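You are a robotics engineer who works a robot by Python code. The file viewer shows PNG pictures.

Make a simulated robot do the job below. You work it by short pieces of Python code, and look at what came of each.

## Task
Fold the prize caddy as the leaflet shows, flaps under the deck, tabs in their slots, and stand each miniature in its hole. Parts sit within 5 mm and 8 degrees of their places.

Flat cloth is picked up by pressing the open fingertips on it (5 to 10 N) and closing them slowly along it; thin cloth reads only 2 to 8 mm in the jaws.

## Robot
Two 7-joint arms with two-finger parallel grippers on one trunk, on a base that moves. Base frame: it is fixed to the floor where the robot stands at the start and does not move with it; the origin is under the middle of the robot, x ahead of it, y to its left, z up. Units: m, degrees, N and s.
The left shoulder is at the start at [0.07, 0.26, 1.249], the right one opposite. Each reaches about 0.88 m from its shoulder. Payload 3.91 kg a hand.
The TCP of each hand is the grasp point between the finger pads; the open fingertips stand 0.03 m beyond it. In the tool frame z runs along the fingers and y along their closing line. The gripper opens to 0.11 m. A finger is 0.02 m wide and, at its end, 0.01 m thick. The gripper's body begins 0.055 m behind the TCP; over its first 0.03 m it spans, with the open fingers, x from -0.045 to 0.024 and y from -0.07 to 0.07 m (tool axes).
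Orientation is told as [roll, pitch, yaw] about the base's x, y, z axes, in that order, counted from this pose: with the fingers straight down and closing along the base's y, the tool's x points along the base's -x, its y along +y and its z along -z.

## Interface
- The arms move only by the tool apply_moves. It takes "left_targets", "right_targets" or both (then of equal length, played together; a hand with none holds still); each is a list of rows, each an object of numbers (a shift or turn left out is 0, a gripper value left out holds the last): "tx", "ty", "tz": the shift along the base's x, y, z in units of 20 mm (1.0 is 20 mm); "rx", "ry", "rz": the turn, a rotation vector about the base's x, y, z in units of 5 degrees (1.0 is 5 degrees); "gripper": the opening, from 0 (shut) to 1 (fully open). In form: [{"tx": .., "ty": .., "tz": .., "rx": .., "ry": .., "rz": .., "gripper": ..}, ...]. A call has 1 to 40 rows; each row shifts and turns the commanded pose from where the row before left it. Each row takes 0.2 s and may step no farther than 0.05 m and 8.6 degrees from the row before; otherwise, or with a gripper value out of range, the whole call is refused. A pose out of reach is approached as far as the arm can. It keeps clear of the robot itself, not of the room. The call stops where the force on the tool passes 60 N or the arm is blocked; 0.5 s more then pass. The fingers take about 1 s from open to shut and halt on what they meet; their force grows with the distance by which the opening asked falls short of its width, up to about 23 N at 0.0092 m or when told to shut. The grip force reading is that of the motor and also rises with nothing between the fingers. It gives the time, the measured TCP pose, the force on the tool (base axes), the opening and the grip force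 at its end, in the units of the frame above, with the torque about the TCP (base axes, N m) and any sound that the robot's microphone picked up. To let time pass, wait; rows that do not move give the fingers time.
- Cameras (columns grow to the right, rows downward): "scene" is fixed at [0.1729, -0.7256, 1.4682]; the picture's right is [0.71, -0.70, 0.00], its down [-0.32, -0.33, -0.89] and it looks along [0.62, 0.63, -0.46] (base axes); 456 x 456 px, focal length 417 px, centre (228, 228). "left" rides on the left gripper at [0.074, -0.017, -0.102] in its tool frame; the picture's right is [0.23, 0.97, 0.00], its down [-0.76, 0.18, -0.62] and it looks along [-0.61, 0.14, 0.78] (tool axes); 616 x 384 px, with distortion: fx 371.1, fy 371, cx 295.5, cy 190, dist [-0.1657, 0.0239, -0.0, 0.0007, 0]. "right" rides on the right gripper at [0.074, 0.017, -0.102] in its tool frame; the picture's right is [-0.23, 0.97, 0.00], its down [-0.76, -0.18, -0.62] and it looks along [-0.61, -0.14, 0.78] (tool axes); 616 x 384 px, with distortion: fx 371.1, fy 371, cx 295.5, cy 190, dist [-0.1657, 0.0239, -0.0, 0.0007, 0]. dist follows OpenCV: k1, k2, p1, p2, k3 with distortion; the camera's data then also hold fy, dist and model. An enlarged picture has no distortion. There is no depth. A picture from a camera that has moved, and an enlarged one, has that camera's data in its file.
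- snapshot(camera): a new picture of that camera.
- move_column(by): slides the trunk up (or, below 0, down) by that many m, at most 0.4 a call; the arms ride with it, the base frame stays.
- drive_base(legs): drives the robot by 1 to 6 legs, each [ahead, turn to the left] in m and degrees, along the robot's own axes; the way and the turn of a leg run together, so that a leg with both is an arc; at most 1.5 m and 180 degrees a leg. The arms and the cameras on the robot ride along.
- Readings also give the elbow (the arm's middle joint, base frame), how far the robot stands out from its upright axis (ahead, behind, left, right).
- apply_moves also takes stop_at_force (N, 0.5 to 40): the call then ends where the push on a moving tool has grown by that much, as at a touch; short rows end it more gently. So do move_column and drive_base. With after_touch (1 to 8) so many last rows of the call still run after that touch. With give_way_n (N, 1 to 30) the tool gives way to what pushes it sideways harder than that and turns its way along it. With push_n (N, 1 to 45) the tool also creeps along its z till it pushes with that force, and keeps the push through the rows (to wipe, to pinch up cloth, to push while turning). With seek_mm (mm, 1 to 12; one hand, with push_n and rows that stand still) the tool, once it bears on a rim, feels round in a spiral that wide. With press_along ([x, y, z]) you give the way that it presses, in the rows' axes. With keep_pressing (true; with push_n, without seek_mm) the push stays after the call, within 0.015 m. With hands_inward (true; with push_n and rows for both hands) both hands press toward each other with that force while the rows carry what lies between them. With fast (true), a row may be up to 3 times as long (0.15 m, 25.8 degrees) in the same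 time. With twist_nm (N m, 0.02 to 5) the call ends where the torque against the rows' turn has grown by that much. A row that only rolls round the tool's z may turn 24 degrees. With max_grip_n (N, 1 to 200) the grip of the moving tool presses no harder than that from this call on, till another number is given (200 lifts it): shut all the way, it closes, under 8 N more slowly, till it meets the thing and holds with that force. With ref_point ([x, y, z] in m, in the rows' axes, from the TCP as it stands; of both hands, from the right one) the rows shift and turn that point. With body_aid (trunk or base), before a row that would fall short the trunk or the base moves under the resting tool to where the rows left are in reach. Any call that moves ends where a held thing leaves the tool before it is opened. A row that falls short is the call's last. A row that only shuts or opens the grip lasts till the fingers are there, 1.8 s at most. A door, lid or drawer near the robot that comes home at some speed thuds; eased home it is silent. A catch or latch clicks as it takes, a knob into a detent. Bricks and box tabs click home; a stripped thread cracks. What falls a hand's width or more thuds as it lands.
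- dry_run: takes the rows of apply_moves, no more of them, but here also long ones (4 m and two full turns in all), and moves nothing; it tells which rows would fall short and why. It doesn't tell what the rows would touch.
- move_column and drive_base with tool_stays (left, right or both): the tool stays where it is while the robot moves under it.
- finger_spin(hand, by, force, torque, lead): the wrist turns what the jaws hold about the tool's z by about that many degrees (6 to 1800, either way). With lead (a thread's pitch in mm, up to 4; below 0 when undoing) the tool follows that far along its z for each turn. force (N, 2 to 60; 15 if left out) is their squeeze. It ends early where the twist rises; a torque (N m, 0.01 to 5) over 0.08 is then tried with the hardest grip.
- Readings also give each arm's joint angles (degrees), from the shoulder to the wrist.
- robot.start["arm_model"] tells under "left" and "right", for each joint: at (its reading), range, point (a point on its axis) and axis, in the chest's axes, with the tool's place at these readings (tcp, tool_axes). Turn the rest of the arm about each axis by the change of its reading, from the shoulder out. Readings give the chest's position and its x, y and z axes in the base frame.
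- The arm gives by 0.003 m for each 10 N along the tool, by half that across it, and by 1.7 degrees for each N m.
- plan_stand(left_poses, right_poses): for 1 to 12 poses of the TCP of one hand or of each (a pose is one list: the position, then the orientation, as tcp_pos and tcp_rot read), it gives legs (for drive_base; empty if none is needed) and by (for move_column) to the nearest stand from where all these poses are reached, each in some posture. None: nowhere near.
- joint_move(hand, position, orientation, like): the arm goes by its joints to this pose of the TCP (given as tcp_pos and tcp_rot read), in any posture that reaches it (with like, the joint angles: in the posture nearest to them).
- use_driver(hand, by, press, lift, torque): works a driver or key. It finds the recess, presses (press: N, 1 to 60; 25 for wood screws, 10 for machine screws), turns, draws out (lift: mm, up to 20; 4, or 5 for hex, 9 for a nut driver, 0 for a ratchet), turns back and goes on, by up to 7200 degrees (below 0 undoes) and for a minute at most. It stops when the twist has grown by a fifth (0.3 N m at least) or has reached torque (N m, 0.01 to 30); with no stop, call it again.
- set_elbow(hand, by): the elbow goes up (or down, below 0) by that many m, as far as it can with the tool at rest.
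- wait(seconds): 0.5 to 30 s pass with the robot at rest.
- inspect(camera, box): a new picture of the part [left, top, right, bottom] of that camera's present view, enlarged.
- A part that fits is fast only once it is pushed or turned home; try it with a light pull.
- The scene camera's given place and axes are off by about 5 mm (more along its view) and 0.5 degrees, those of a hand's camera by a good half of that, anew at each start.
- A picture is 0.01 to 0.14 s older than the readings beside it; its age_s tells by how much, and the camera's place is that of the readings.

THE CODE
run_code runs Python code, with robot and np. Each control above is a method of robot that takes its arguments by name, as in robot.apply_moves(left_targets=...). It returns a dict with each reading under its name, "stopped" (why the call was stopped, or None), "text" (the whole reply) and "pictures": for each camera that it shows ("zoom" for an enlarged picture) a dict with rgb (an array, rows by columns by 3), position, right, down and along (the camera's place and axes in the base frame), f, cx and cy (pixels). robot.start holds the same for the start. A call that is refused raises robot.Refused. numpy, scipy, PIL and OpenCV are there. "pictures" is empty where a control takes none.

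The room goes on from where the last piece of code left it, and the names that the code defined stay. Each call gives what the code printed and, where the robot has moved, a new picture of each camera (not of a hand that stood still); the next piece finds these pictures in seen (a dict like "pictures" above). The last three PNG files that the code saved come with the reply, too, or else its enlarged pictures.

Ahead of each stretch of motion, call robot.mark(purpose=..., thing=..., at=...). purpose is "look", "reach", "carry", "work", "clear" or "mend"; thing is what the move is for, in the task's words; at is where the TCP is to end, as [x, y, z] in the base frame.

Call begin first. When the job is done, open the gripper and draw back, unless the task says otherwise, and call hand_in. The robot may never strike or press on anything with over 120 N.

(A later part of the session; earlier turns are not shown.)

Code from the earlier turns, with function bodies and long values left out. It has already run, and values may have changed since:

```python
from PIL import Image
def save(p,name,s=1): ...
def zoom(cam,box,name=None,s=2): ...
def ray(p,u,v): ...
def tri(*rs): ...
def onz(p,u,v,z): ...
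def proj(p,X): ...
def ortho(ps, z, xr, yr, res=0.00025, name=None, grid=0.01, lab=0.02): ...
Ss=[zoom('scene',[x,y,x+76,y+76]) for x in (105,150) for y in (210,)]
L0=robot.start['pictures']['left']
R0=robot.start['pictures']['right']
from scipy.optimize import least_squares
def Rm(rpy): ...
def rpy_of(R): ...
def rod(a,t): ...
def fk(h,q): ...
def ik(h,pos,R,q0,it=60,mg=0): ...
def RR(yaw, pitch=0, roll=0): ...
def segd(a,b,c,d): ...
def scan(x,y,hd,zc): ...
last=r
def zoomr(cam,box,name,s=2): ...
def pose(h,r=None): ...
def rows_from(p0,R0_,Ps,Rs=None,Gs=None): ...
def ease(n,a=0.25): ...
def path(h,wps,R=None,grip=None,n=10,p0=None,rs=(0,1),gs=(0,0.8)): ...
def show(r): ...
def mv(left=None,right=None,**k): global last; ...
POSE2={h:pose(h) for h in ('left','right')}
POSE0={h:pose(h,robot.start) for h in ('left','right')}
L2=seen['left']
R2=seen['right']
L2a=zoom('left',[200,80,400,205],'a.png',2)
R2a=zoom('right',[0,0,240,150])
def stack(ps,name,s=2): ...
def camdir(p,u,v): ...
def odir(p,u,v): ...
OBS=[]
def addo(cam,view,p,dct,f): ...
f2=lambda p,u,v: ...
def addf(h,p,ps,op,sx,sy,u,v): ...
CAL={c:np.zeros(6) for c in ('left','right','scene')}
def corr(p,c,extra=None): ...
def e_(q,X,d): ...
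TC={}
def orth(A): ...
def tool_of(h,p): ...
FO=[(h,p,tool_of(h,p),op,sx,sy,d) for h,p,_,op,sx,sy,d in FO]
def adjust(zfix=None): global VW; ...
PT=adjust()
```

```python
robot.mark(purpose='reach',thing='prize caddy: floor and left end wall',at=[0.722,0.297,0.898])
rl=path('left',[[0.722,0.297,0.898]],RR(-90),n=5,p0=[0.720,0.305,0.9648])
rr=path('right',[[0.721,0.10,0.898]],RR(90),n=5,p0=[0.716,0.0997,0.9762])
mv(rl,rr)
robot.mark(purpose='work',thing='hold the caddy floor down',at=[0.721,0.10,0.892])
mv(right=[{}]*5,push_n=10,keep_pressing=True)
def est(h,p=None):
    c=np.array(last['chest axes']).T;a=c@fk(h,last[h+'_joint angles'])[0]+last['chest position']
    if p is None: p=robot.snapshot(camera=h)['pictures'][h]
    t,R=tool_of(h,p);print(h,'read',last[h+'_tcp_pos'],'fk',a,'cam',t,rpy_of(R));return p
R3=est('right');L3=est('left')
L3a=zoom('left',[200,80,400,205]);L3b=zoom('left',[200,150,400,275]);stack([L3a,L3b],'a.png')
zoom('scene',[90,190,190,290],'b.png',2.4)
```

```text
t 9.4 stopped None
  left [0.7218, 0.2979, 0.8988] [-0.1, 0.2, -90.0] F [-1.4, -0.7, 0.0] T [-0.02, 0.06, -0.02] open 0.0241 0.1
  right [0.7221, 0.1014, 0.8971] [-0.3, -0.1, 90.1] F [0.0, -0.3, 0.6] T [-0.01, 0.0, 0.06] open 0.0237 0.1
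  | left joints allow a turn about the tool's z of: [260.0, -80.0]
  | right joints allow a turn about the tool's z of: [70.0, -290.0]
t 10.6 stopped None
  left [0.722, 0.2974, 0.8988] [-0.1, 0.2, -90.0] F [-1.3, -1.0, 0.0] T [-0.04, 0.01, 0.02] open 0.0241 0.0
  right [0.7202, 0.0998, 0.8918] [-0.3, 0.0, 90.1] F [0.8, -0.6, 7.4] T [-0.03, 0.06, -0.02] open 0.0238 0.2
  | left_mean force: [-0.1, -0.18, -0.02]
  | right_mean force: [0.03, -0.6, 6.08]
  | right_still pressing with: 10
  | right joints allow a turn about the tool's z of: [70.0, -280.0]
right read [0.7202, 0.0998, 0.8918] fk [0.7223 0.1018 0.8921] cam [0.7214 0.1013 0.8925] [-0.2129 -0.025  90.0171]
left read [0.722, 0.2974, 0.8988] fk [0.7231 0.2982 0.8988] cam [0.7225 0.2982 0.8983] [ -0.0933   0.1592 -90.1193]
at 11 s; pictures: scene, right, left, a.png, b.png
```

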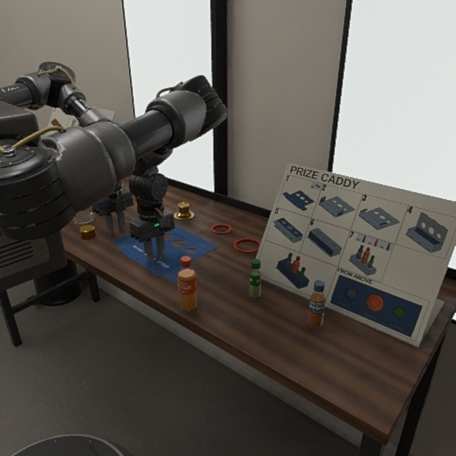

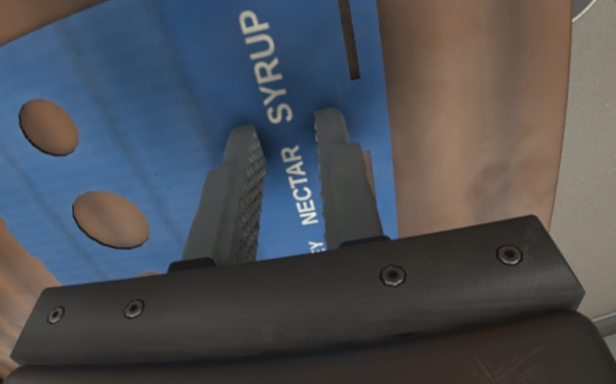

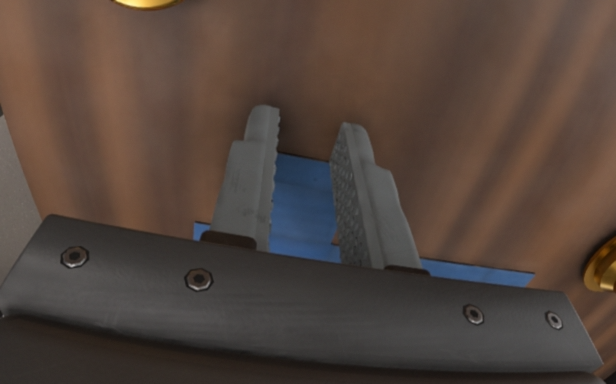

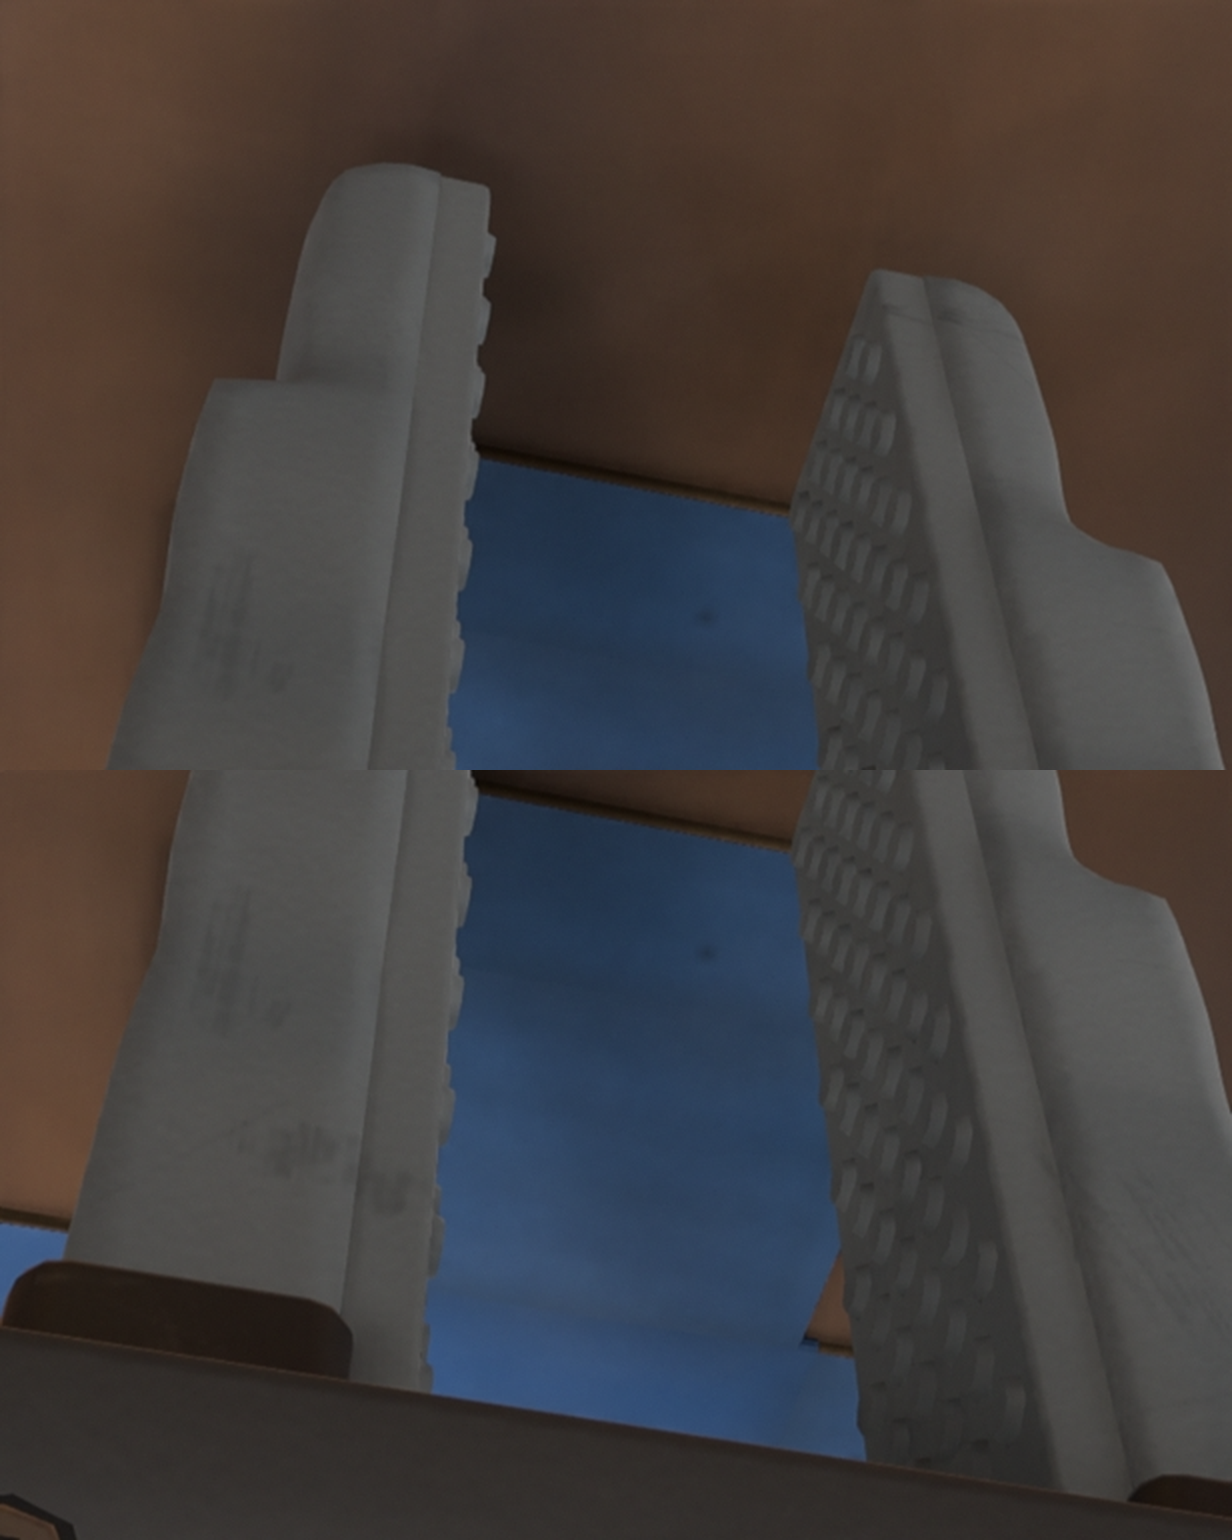

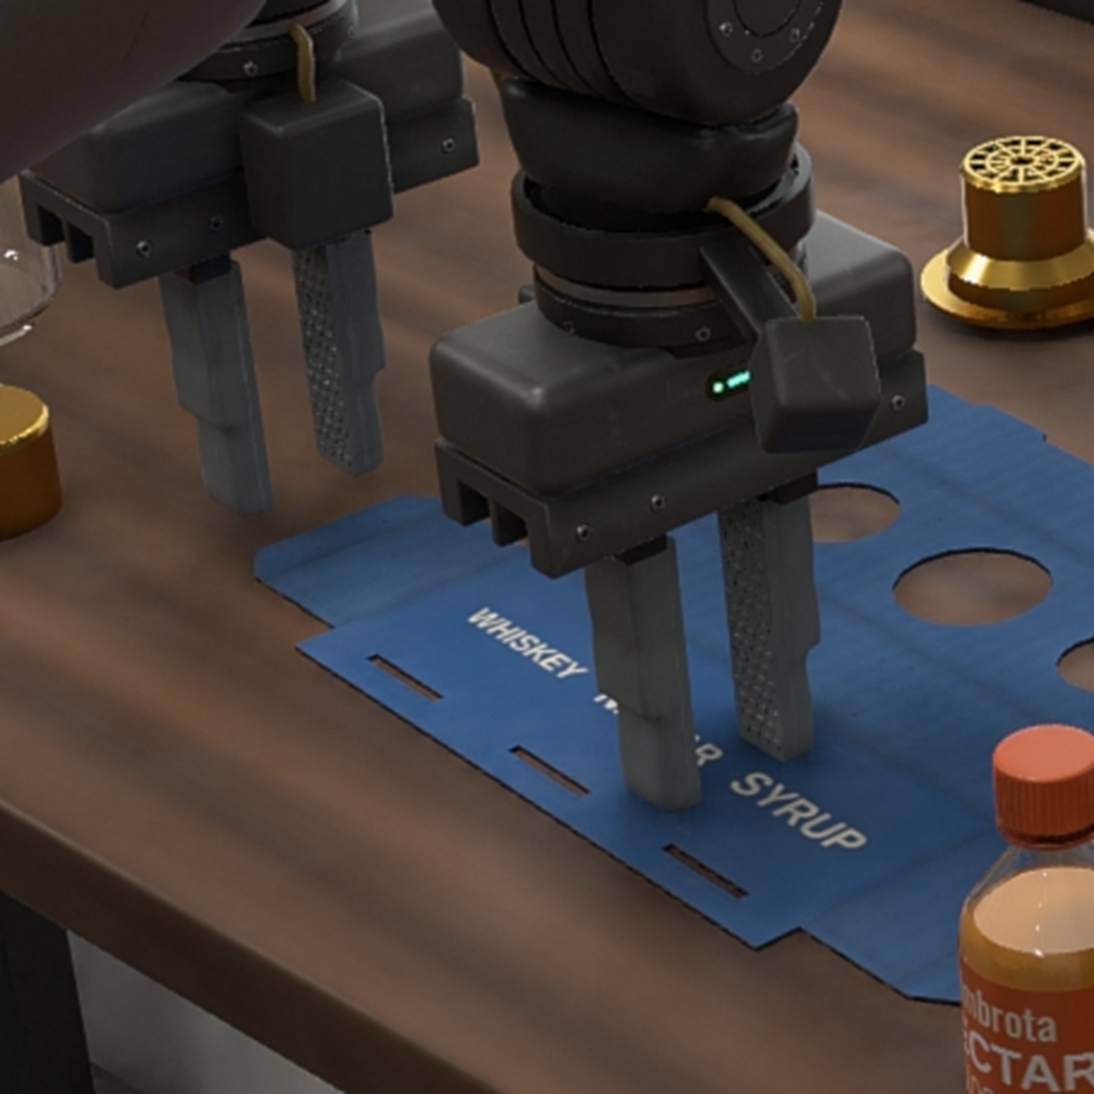

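```python
def rel(d,n=1): return [dict(tx=d[0]/0.02/n,ty=d[1]/0.02/n,tz=d[2]/0.02/n) for _ in range(n)]
robot.mark(purpose='reach',thing='edge of the left end wall',at=[0.722,0.2915,0.890])
mv(left=rel([0,-0.003,-0.006])+rel([0,-0.001,-0.0026],2)+[{}]*3)
L4=est('left');L4a=zoom('left',[200,100,400,225],'a.png')
```

```text
t 12.3 stopped None
  left [0.7223, 0.2939, 0.8916] [-0.1, 0.2, -90.0] F [0.5, 0.4, -0.1] T [0.03, 0.01, 0.0] open 0.0241 0.2
  right [0.7202, 0.0998, 0.8918] [-0.3, 0.0, 90.1] F [-0.3, -1.6, 10.6] T [-0.06, 0.12, 0.01] open 0.0238 0.1
  | left_mean force: [-0.25, -0.26, 0.04]
  | right_mean force: [0.05, -1.09, 10.09]
  | right_still pressing with: 10
  | left joints allow a turn about the tool's z of: [260.0, -80.0]
left read [0.7223, 0.2939, 0.8916] fk [0.7226 0.295  0.891 ] cam [0.7218 0.2946 0.8913] [ -0.0858   0.1699 -90.0321]
at 12 s; pictures: scene, left, a.png
```

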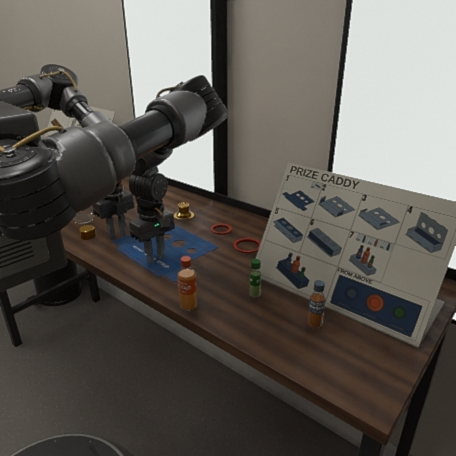

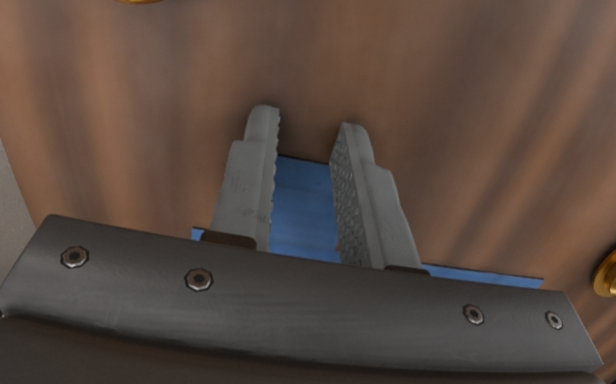

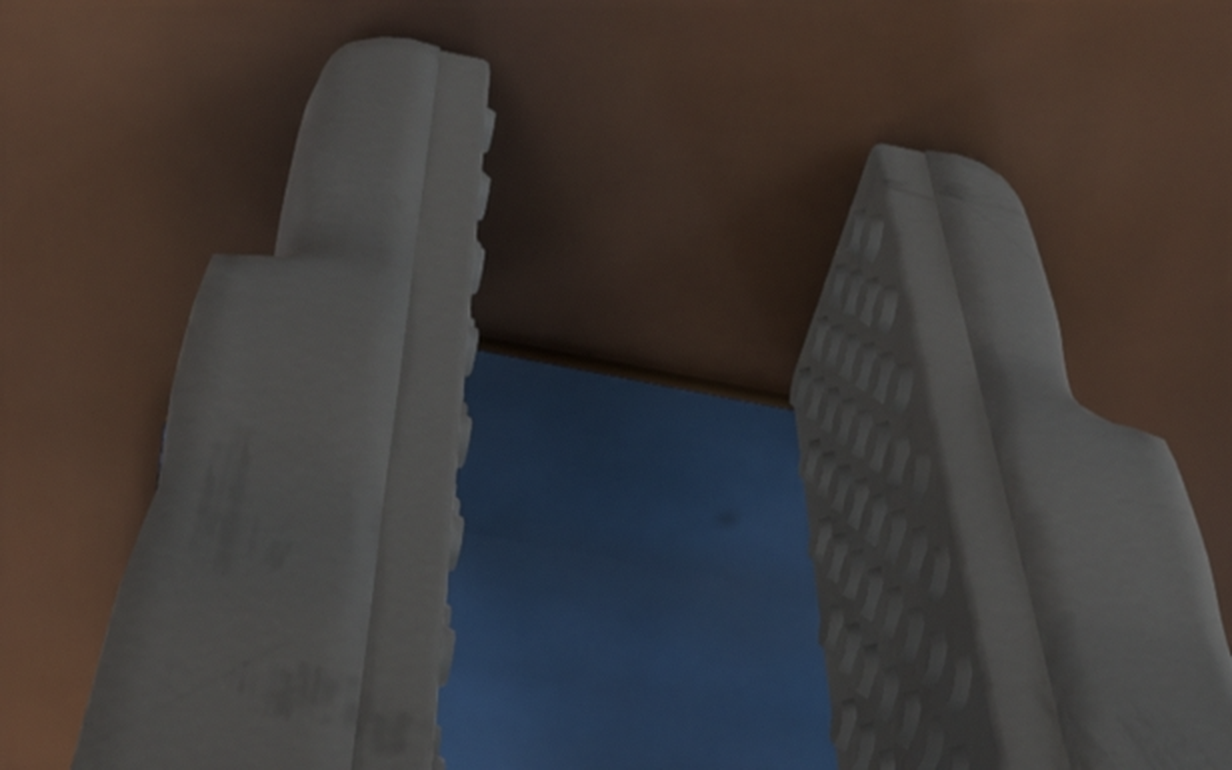

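```python
def tray(h,p,u,v):
    t,R=tool_of(h,p);o,d=ray(corr(p,CAL[h]),u,v);return R.T@(o-t),R.T@d
for nm,p,uv in (('L3',L3a,(620,486)),('L4',L4a,(620,376))):
    o,d=tray('left',p,uv[0]/2,uv[1]/2);print(nm,[1000*(o+d*(zz-o[2])/d[2]) for zz in (0.0285,0.029,0.0365)])
mv(left=rel([0,-0.0005,-0.0014],2)+[{}]*3)
L4=est('left');L4a=zoom('left',[200,100,400,225],'a.png')
```

```text
L3 [array([-9.7806,  0.3226, 28.5   ]), array([-10.1032,   0.4028,  29.    ]), array([-14.9414,   1.6053,  36.5   ])]
L4 [array([-10.9003,   0.5732,  28.5   ]), array([-11.2272,   0.6544,  29.    ]), array([-16.1303,   1.8714,  36.5   ])]
t 13.4 stopped None
  left [0.7218, 0.2933, 0.8902] [0.0, 0.2, -90.0] F [0.5, 0.6, 2.1] T [-0.01, 0.0, -0.02] open 0.0241 0.0
  right [0.7202, 0.0998, 0.8918] [-0.3, 0.0, 90.1] F [0.7, -1.3, 9.8] T [-0.07, 0.07, 0.05] open 0.0238 0.2
  | left_mean force: [0.2, 0.15, 1.69]
  | right_mean force: [0.14, -1.45, 10.41]
  | right_still pressing with: 10
  | left joints allow a turn about the tool's z of: [260.0, -80.0]
left read [0.7218, 0.2933, 0.8902] fk [0.7226 0.2949 0.8899] cam [0.7216 0.2947 0.8898] [  0.0489   0.2106 -90.1143]
at 13 s; pictures: scene, a.png
```

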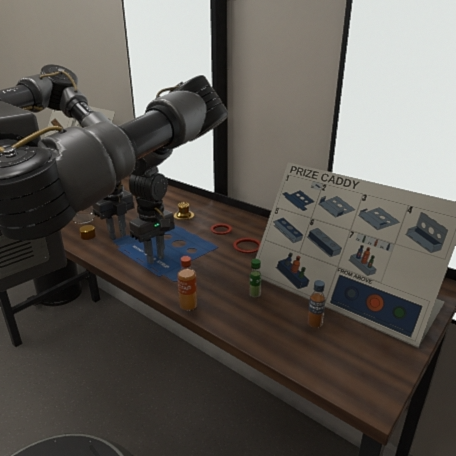

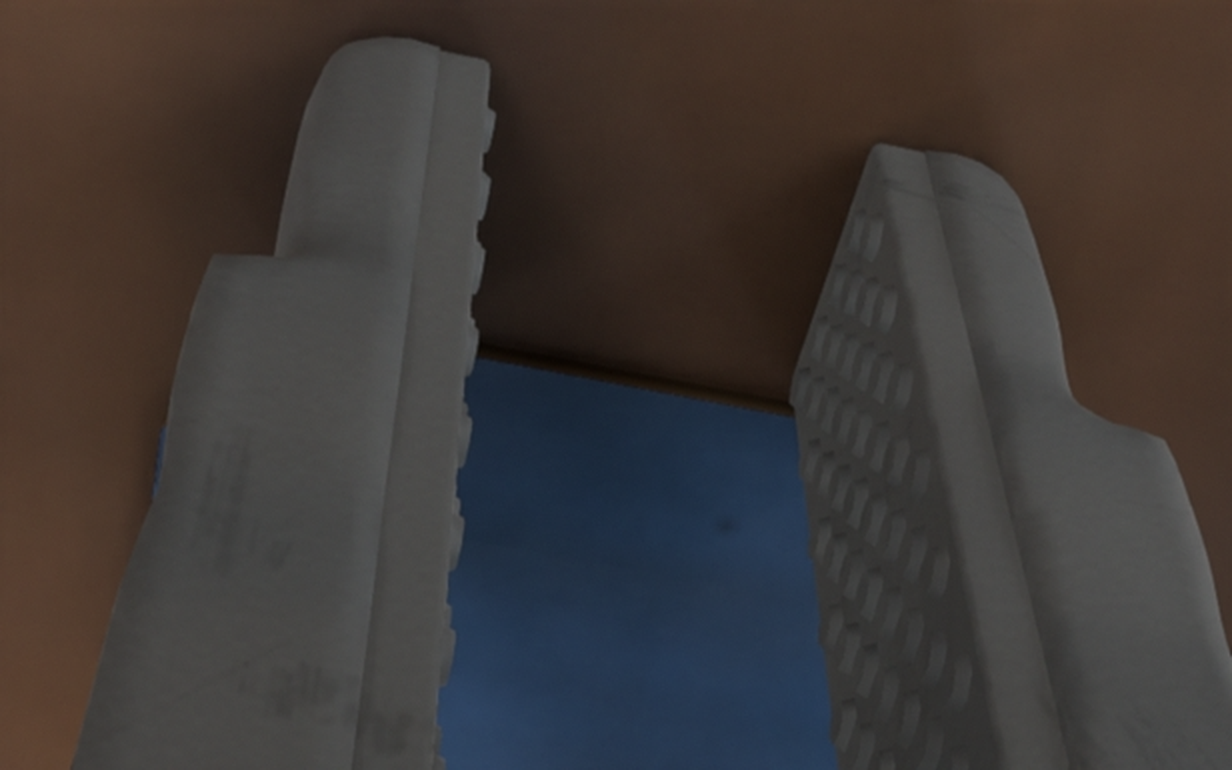

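```python
mv(left=rel([0,-0.002,0.0002],2)+[{}]*3)
L4=est('left');L4a=zoom('left',[200,100,400,225],'a.png')
zoom('scene',[90,200,166,276],'b.png',2.4)
```

```text
t 14.5 stopped None
  left [0.7237, 0.2929, 0.8905] [0.0, 0.3, -90.0] F [0.5, 2.4, 3.3] T [0.04, -0.04, 0.04] open 0.0241 0.0
  right [0.7202, 0.0999, 0.8918] [-0.3, 0.0, 90.1] F [0.4, -1.3, 10.9] T [-0.05, 0.1, 0.0] open 0.0238 0.3
  | left_mean force: [0.08, 2.27, 2.64]
  | right_mean force: [0.19, -1.23, 10.28]
  | right_still pressing with: 10
  | left joints allow a turn about the tool's z of: [260.0, -80.0]
left read [0.7237, 0.2929, 0.8905] fk [0.722  0.2936 0.8903] cam [0.7223 0.2934 0.8888] [ -0.0536   0.3341 -90.0629]
at 15 s; pictures: scene, a.png, b.png
```

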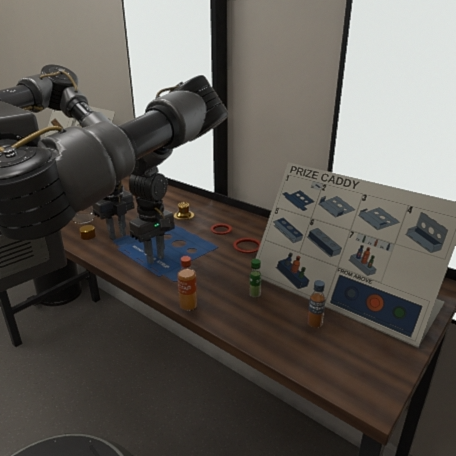

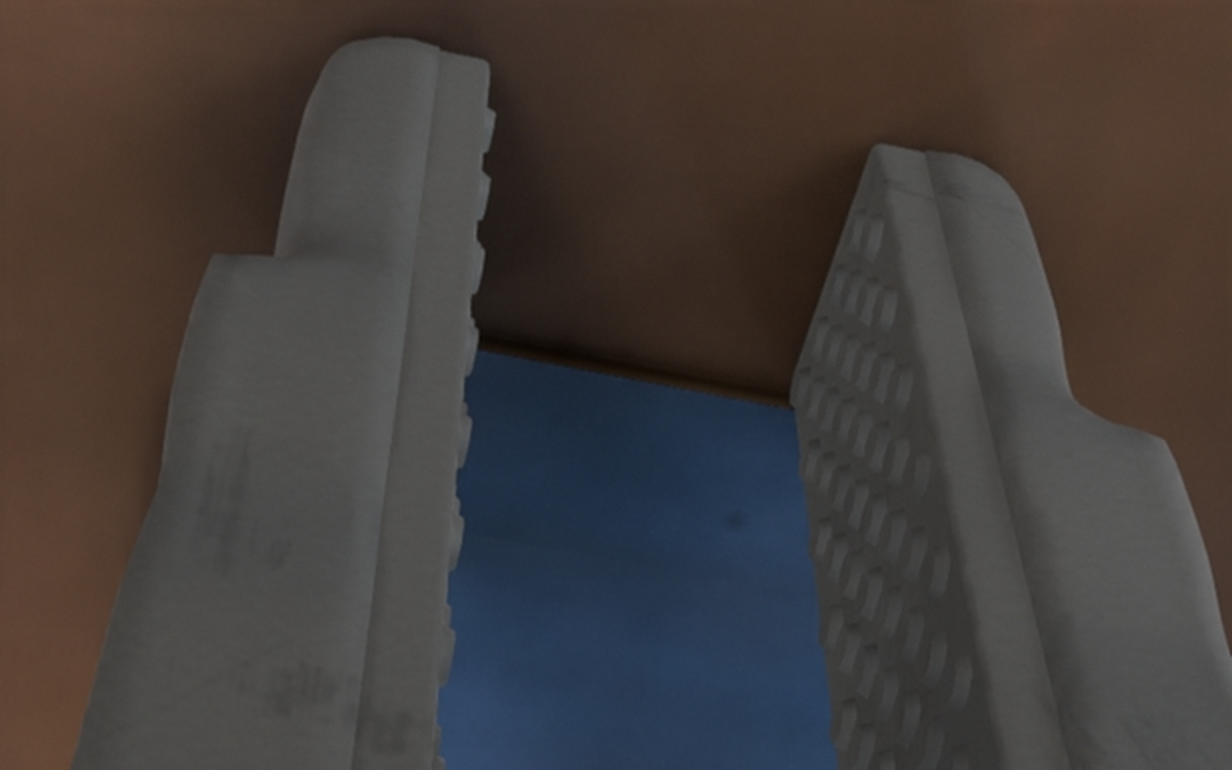

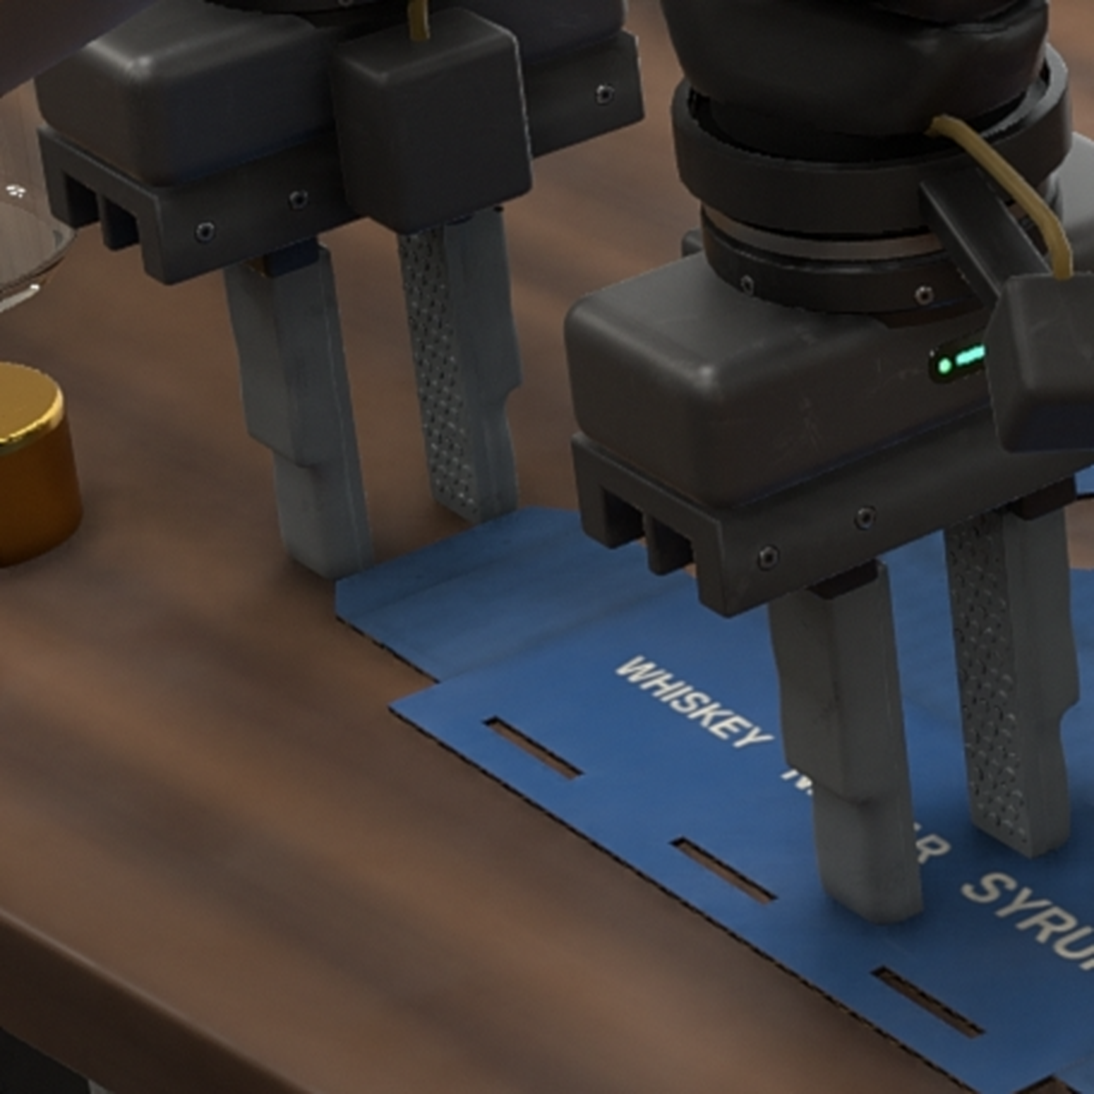

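```python
mv(left=rel([0,-0.0012,0.0004],2)+[{}]*3)
L4=est('left');L4a=zoom('left',[200,100,400,225],'a.png')
```

```text
t 15.6 stopped None
  left [0.7221, 0.2931, 0.8916] [0.1, 0.5, -90.0] F [-0.4, 5.3, 3.5] T [0.11, -0.02, -0.01] open 0.0241 0.2
  right [0.7202, 0.0999, 0.8918] [-0.3, 0.0, 90.1] F [1.0, -0.5, 9.9] T [-0.05, 0.07, -0.01] open 0.0238 0.7
  | left_mean force: [-0.14, 5.35, 3.55]
  | right_mean force: [0.34, -1.94, 10.55]
  | right_still pressing with: 10
  | left joints allow a turn about the tool's z of: [260.0, -80.0]
left read [0.7221, 0.2931, 0.8916] fk [0.7224 0.2928 0.8901] cam [0.7214 0.2928 0.8895] [ -0.0994   0.5104 -90.0631]
at 16 s; pictures: scene, a.png
```

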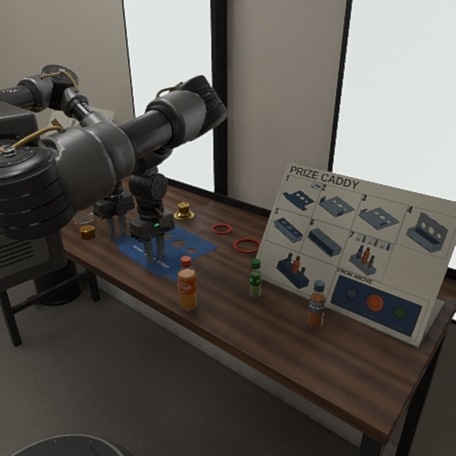

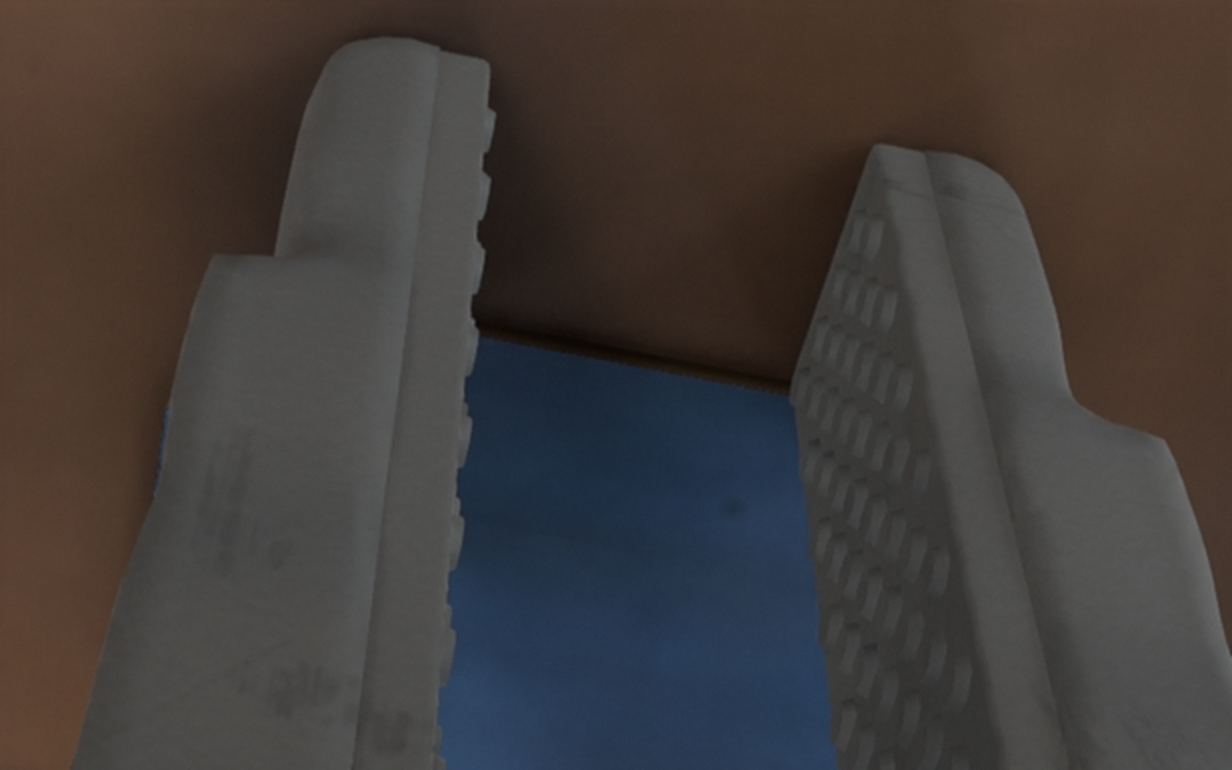

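```python
robot.mark(purpose='work',thing='fold the left end wall up',at=[0.722,0.225,0.935])
mv(left=rel([0,0,0.002])+rel([0,-0.0002,0.003])+rel([0,-0.0004,0.003])+[{}]*2)
L4=est('left');L4a=zoom('left',[200,100,400,225],'a.png')
zoom('scene',[90,200,166,276],'b.png',2.4)
```

```text
t 16.9 stopped None
  left [0.7222, 0.2894, 0.8978] [0.0, 0.2, -90.0] F [-0.3, 0.0, 0.1] T [-0.01, 0.01, -0.01] open 0.0241 0.0
  right [0.7202, 0.0997, 0.8918] [-0.3, 0.0, 90.1] F [-1.5, -1.0, 10.9] T [-0.05, 0.08, 0.04] open 0.0238 0.4
  | left_mean force: [0.26, 1.03, 0.31]
  | right_mean force: [0.23, -1.43, 10.33]
  | right_still pressing with: 10
  | left joints allow a turn about the tool's z of: [260.0, -80.0]
left read [0.7222, 0.2894, 0.8978] fk [0.7222 0.2894 0.8977] cam [0.7223 0.29   0.8976] [ -0.0195   0.2235 -90.1102]
at 17 s; pictures: scene, left, a.png, b.png
```

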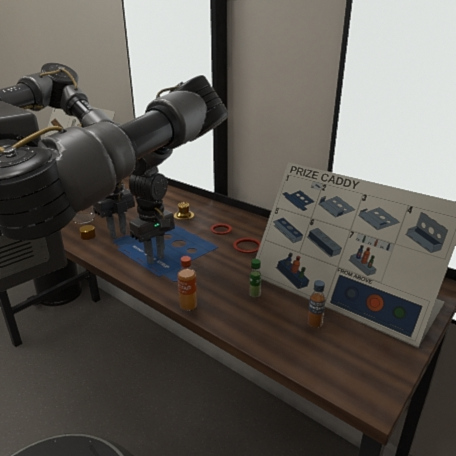

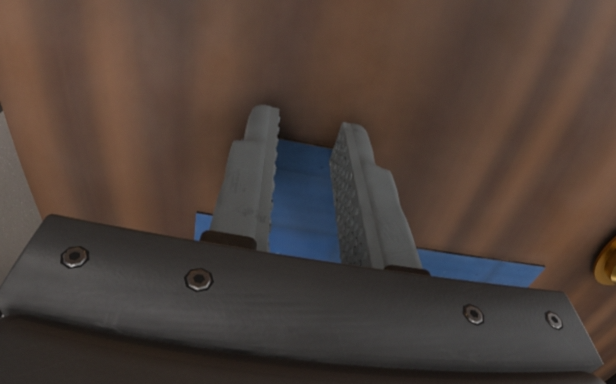

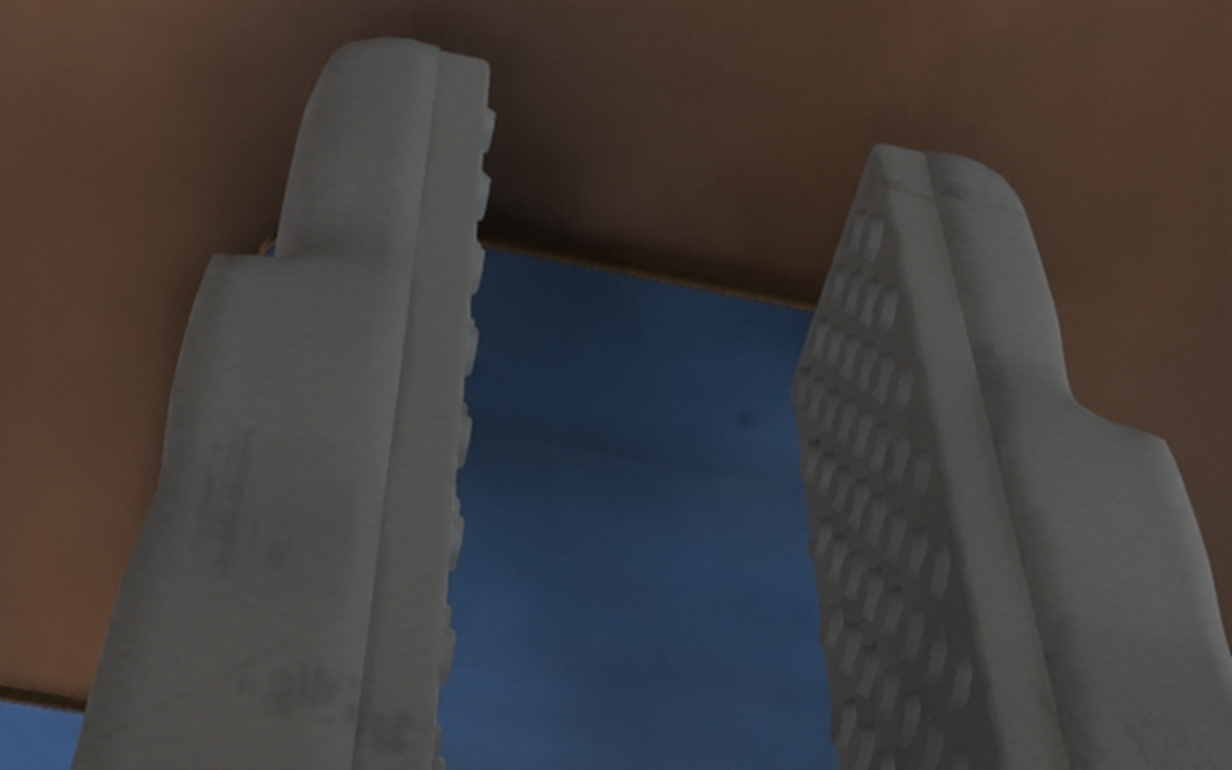

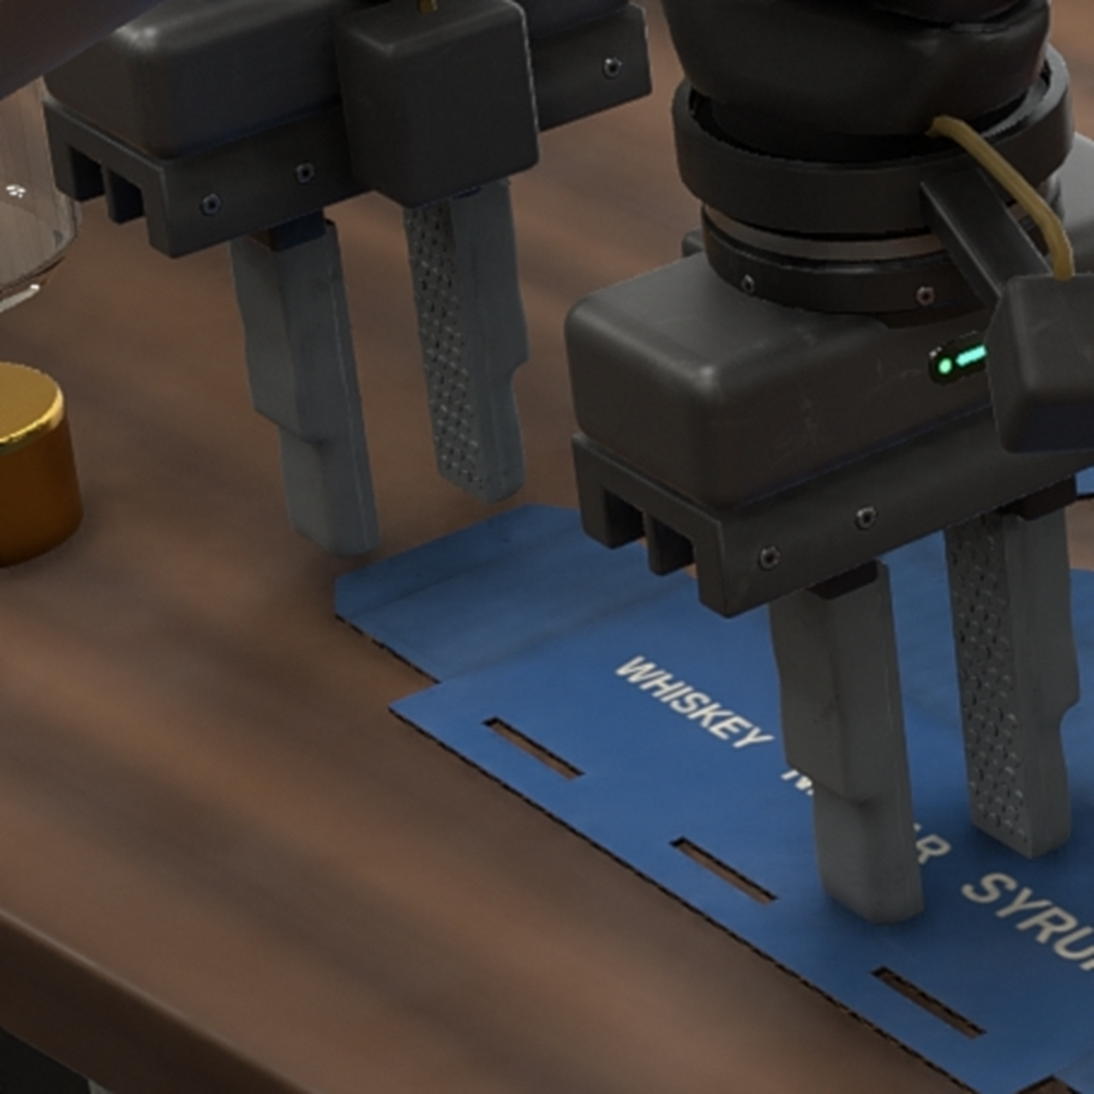

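```python
a=zoom('scene',[105,210,181,286]);b=Ss[0]
def big(p,box,s): return np.array(Image.fromarray(p['rgb']).crop(box).resize(((box[2]-box[0])*s,(box[3]-box[1])*s),Image.BICUBIC))
im=np.vstack([big(b,(40,130,200,230),8),big(a,(40,130,200,230),8)]);Image.fromarray(np.clip(im*1.6,0,255).astype(np.uint8)).save('a.png')
def blue(p): 
    x=p['rgb'].astype(float);return (x[...,2]-x[...,0])/(x.sum(2)+1)
for u in (60,75,90,105,140,150):
    o=[]
    for p in (b,a):
        c=blue(p)[135:185,u-1:u+2].mean(1);k=np.argmax(c>0.09);o.append(135+k-(c[k]-0.09)/(c[k]-c[k-1]))
    print(u,np.round(o,2),round(o[1]-o[0],2))
q=corr(a,CAL['scene']);print(proj(q,[[0.72,0.2815,0.862],[0.72,0.2815,0.863],[0.72,0.2805,0.862]]))
o,d=tray('left',L4a,620/2,275/2);print([1000*(o+d*(zz-o[2])/d[2]) for zz in (0.034,0.035,0.036)])
```

```text
60 [178.08 176.75] -1.33
75 [172.26 170.95] -1.31
90 [166.5  165.23] -1.27
105 [160.59 159.18] -1.41
140 [151.92 150.81] -1.11
150 [153.04 152.35] -0.69
[[ 87.9237 168.4708]
 [ 87.6802 166.7197]
 [ 89.0081 169.1506]]
[array([-6.2154, -0.5015, 34.    ]), array([-6.8078, -0.3538, 35.    ]), array([-7.4002, -0.2061, 36.    ])]
at 17 s; pictures: a.png
```

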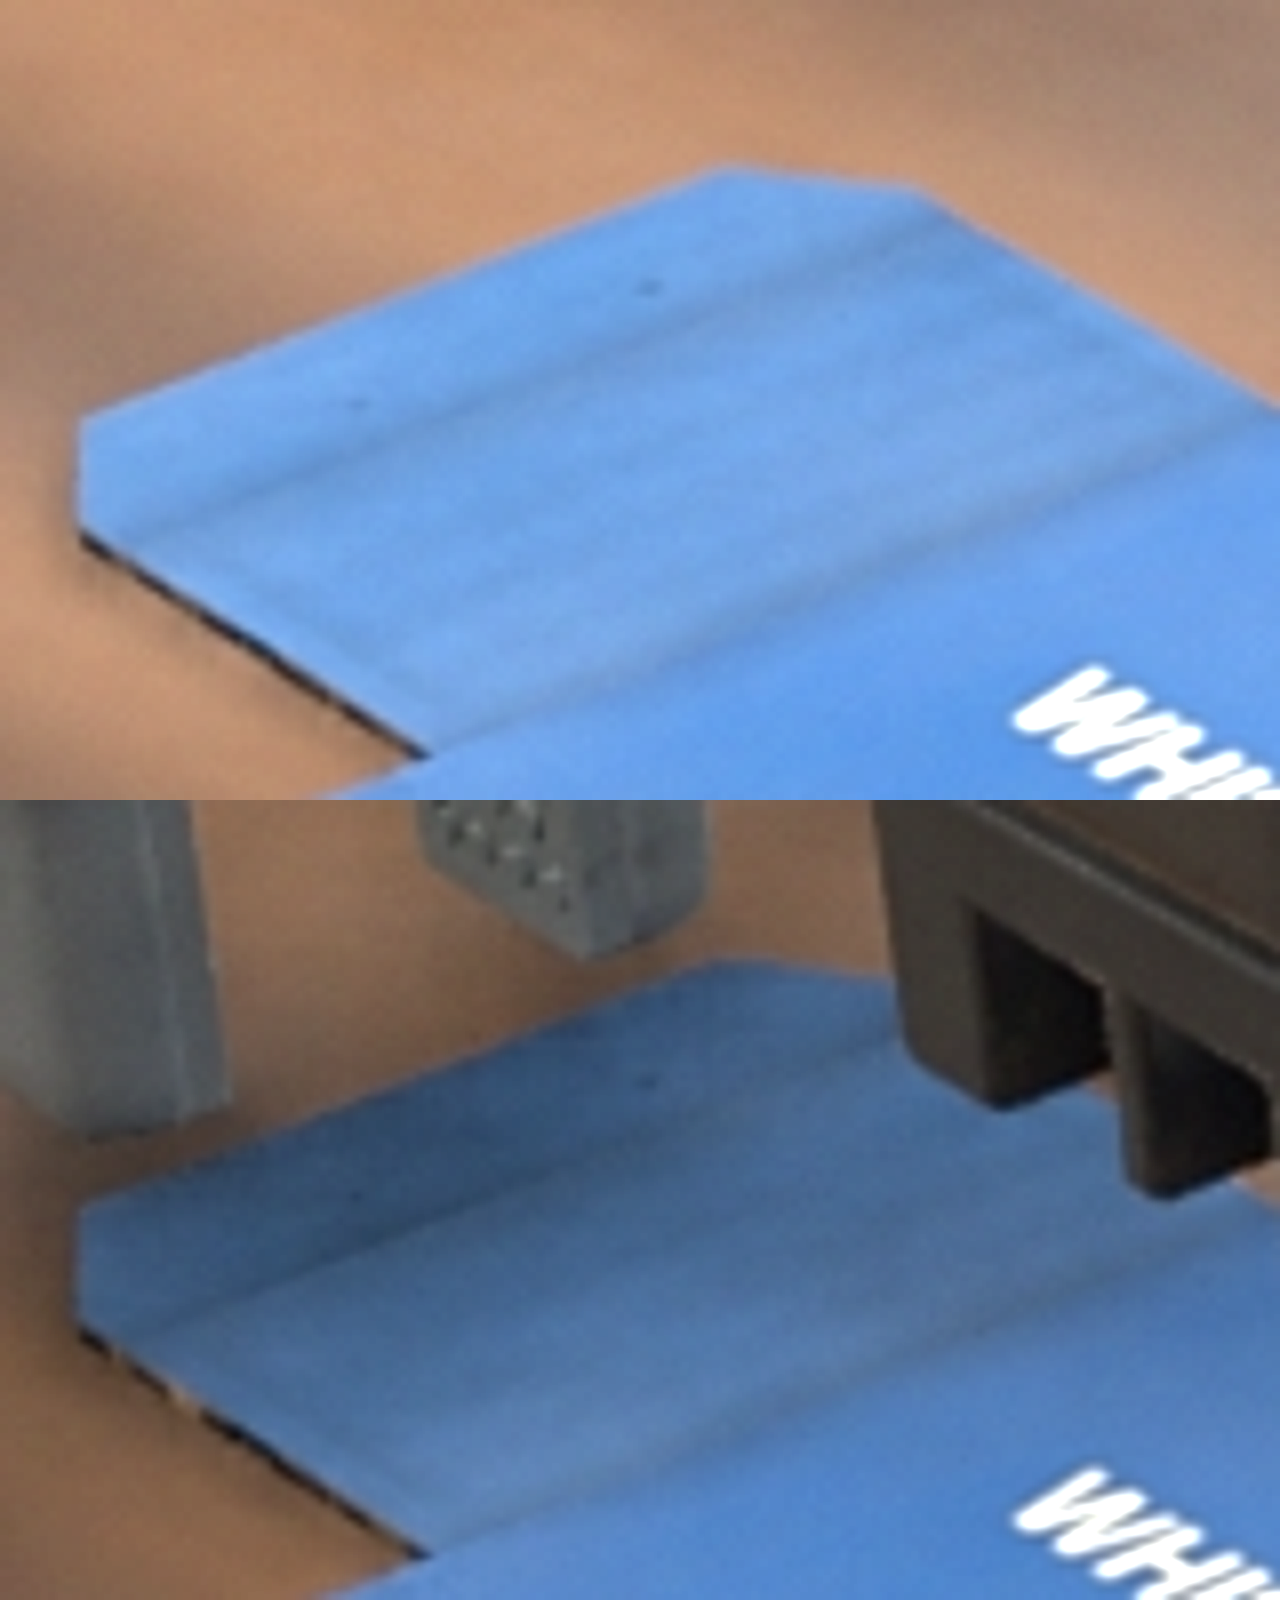

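```python
CMD={'left':np.array([0.7222,0.2896,0.8973]),'right':None}
def goto(h,pts,still=0,**k):
    rows=rows_from(CMD[h],None,[np.array(p,float) for p in pts])+[{}]*still
    r=mv(**{h:rows},**k);CMD[h]=np.array(pts[-1],float);return r
YC_L=0.2928;ZT=0.8901
def EL(r,a): return [0.7222,YC_L-0.051+r/1000*np.cos(np.radians(a)),ZT+r/1000*np.sin(np.radians(a))]
robot.mark(purpose='mend',thing='edge of the left end wall, which slipped off',at=[0.722,0.2915,0.890])
goto('left',[[0.7222,0.2945,0.895],[0.7222,0.295,0.8905],[0.7222,0.2945,0.8894],[0.7222,0.2925,0.8895],[0.7222,0.2912,0.8897]])
robot.mark(purpose='work',thing='fold the left end wall up',at=[0.722,0.225,0.93])
goto('left',[EL(49.4,3),EL(49.4,8),EL(49.4,15),EL(49.4,23)],still=2)
L4=est('left');L4a=zoom('left',[200,100,400,225],'a.png')
S4=zoom('scene',[90,200,166,276],'b.png',2.4)
```

```text
t 18.2 stopped None
  left [0.7229, 0.2918, 0.8894] [-0.1, 0.3, -89.9] F [-0.2, 1.8, 0.1] T [0.08, 0.02, -0.01] open 0.0241 0.1
  right [0.7202, 0.0998, 0.8918] [-0.3, 0.0, 90.1] F [-0.1, -2.2, 10.0] T [-0.07, 0.07, 0.0] open 0.0238 0.1
  | right_still pressing with: 10
  | left joints allow a turn about the tool's z of: [260.0, -80.0]
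t 19.5 stopped None
  left [0.7222, 0.2872, 0.9086] [0.0, 0.2, -89.9] F [-0.3, -0.3, -0.6] T [-0.01, -0.01, 0.01] open 0.0241 0.1
  right [0.7202, 0.0997, 0.8918] [-0.3, 0.0, 90.1] F [-0.3, -2.4, 10.9] T [-0.05, 0.11, 0.02] open 0.0238 0.0
  | left_mean force: [0.6, -0.16, 0.31]
  | right_mean force: [0.27, -1.18, 10.81]
  | right_still pressing with: 10
  | left joints allow a turn about the tool's z of: [260.0, -80.0]
left read [0.7222, 0.2872, 0.9086] fk [0.7227 0.2874 0.9098] cam [0.7221 0.2876 0.9093] [ -0.08     0.2208 -90.0804]
at 20 s; pictures: scene, left, a.png, b.png
```

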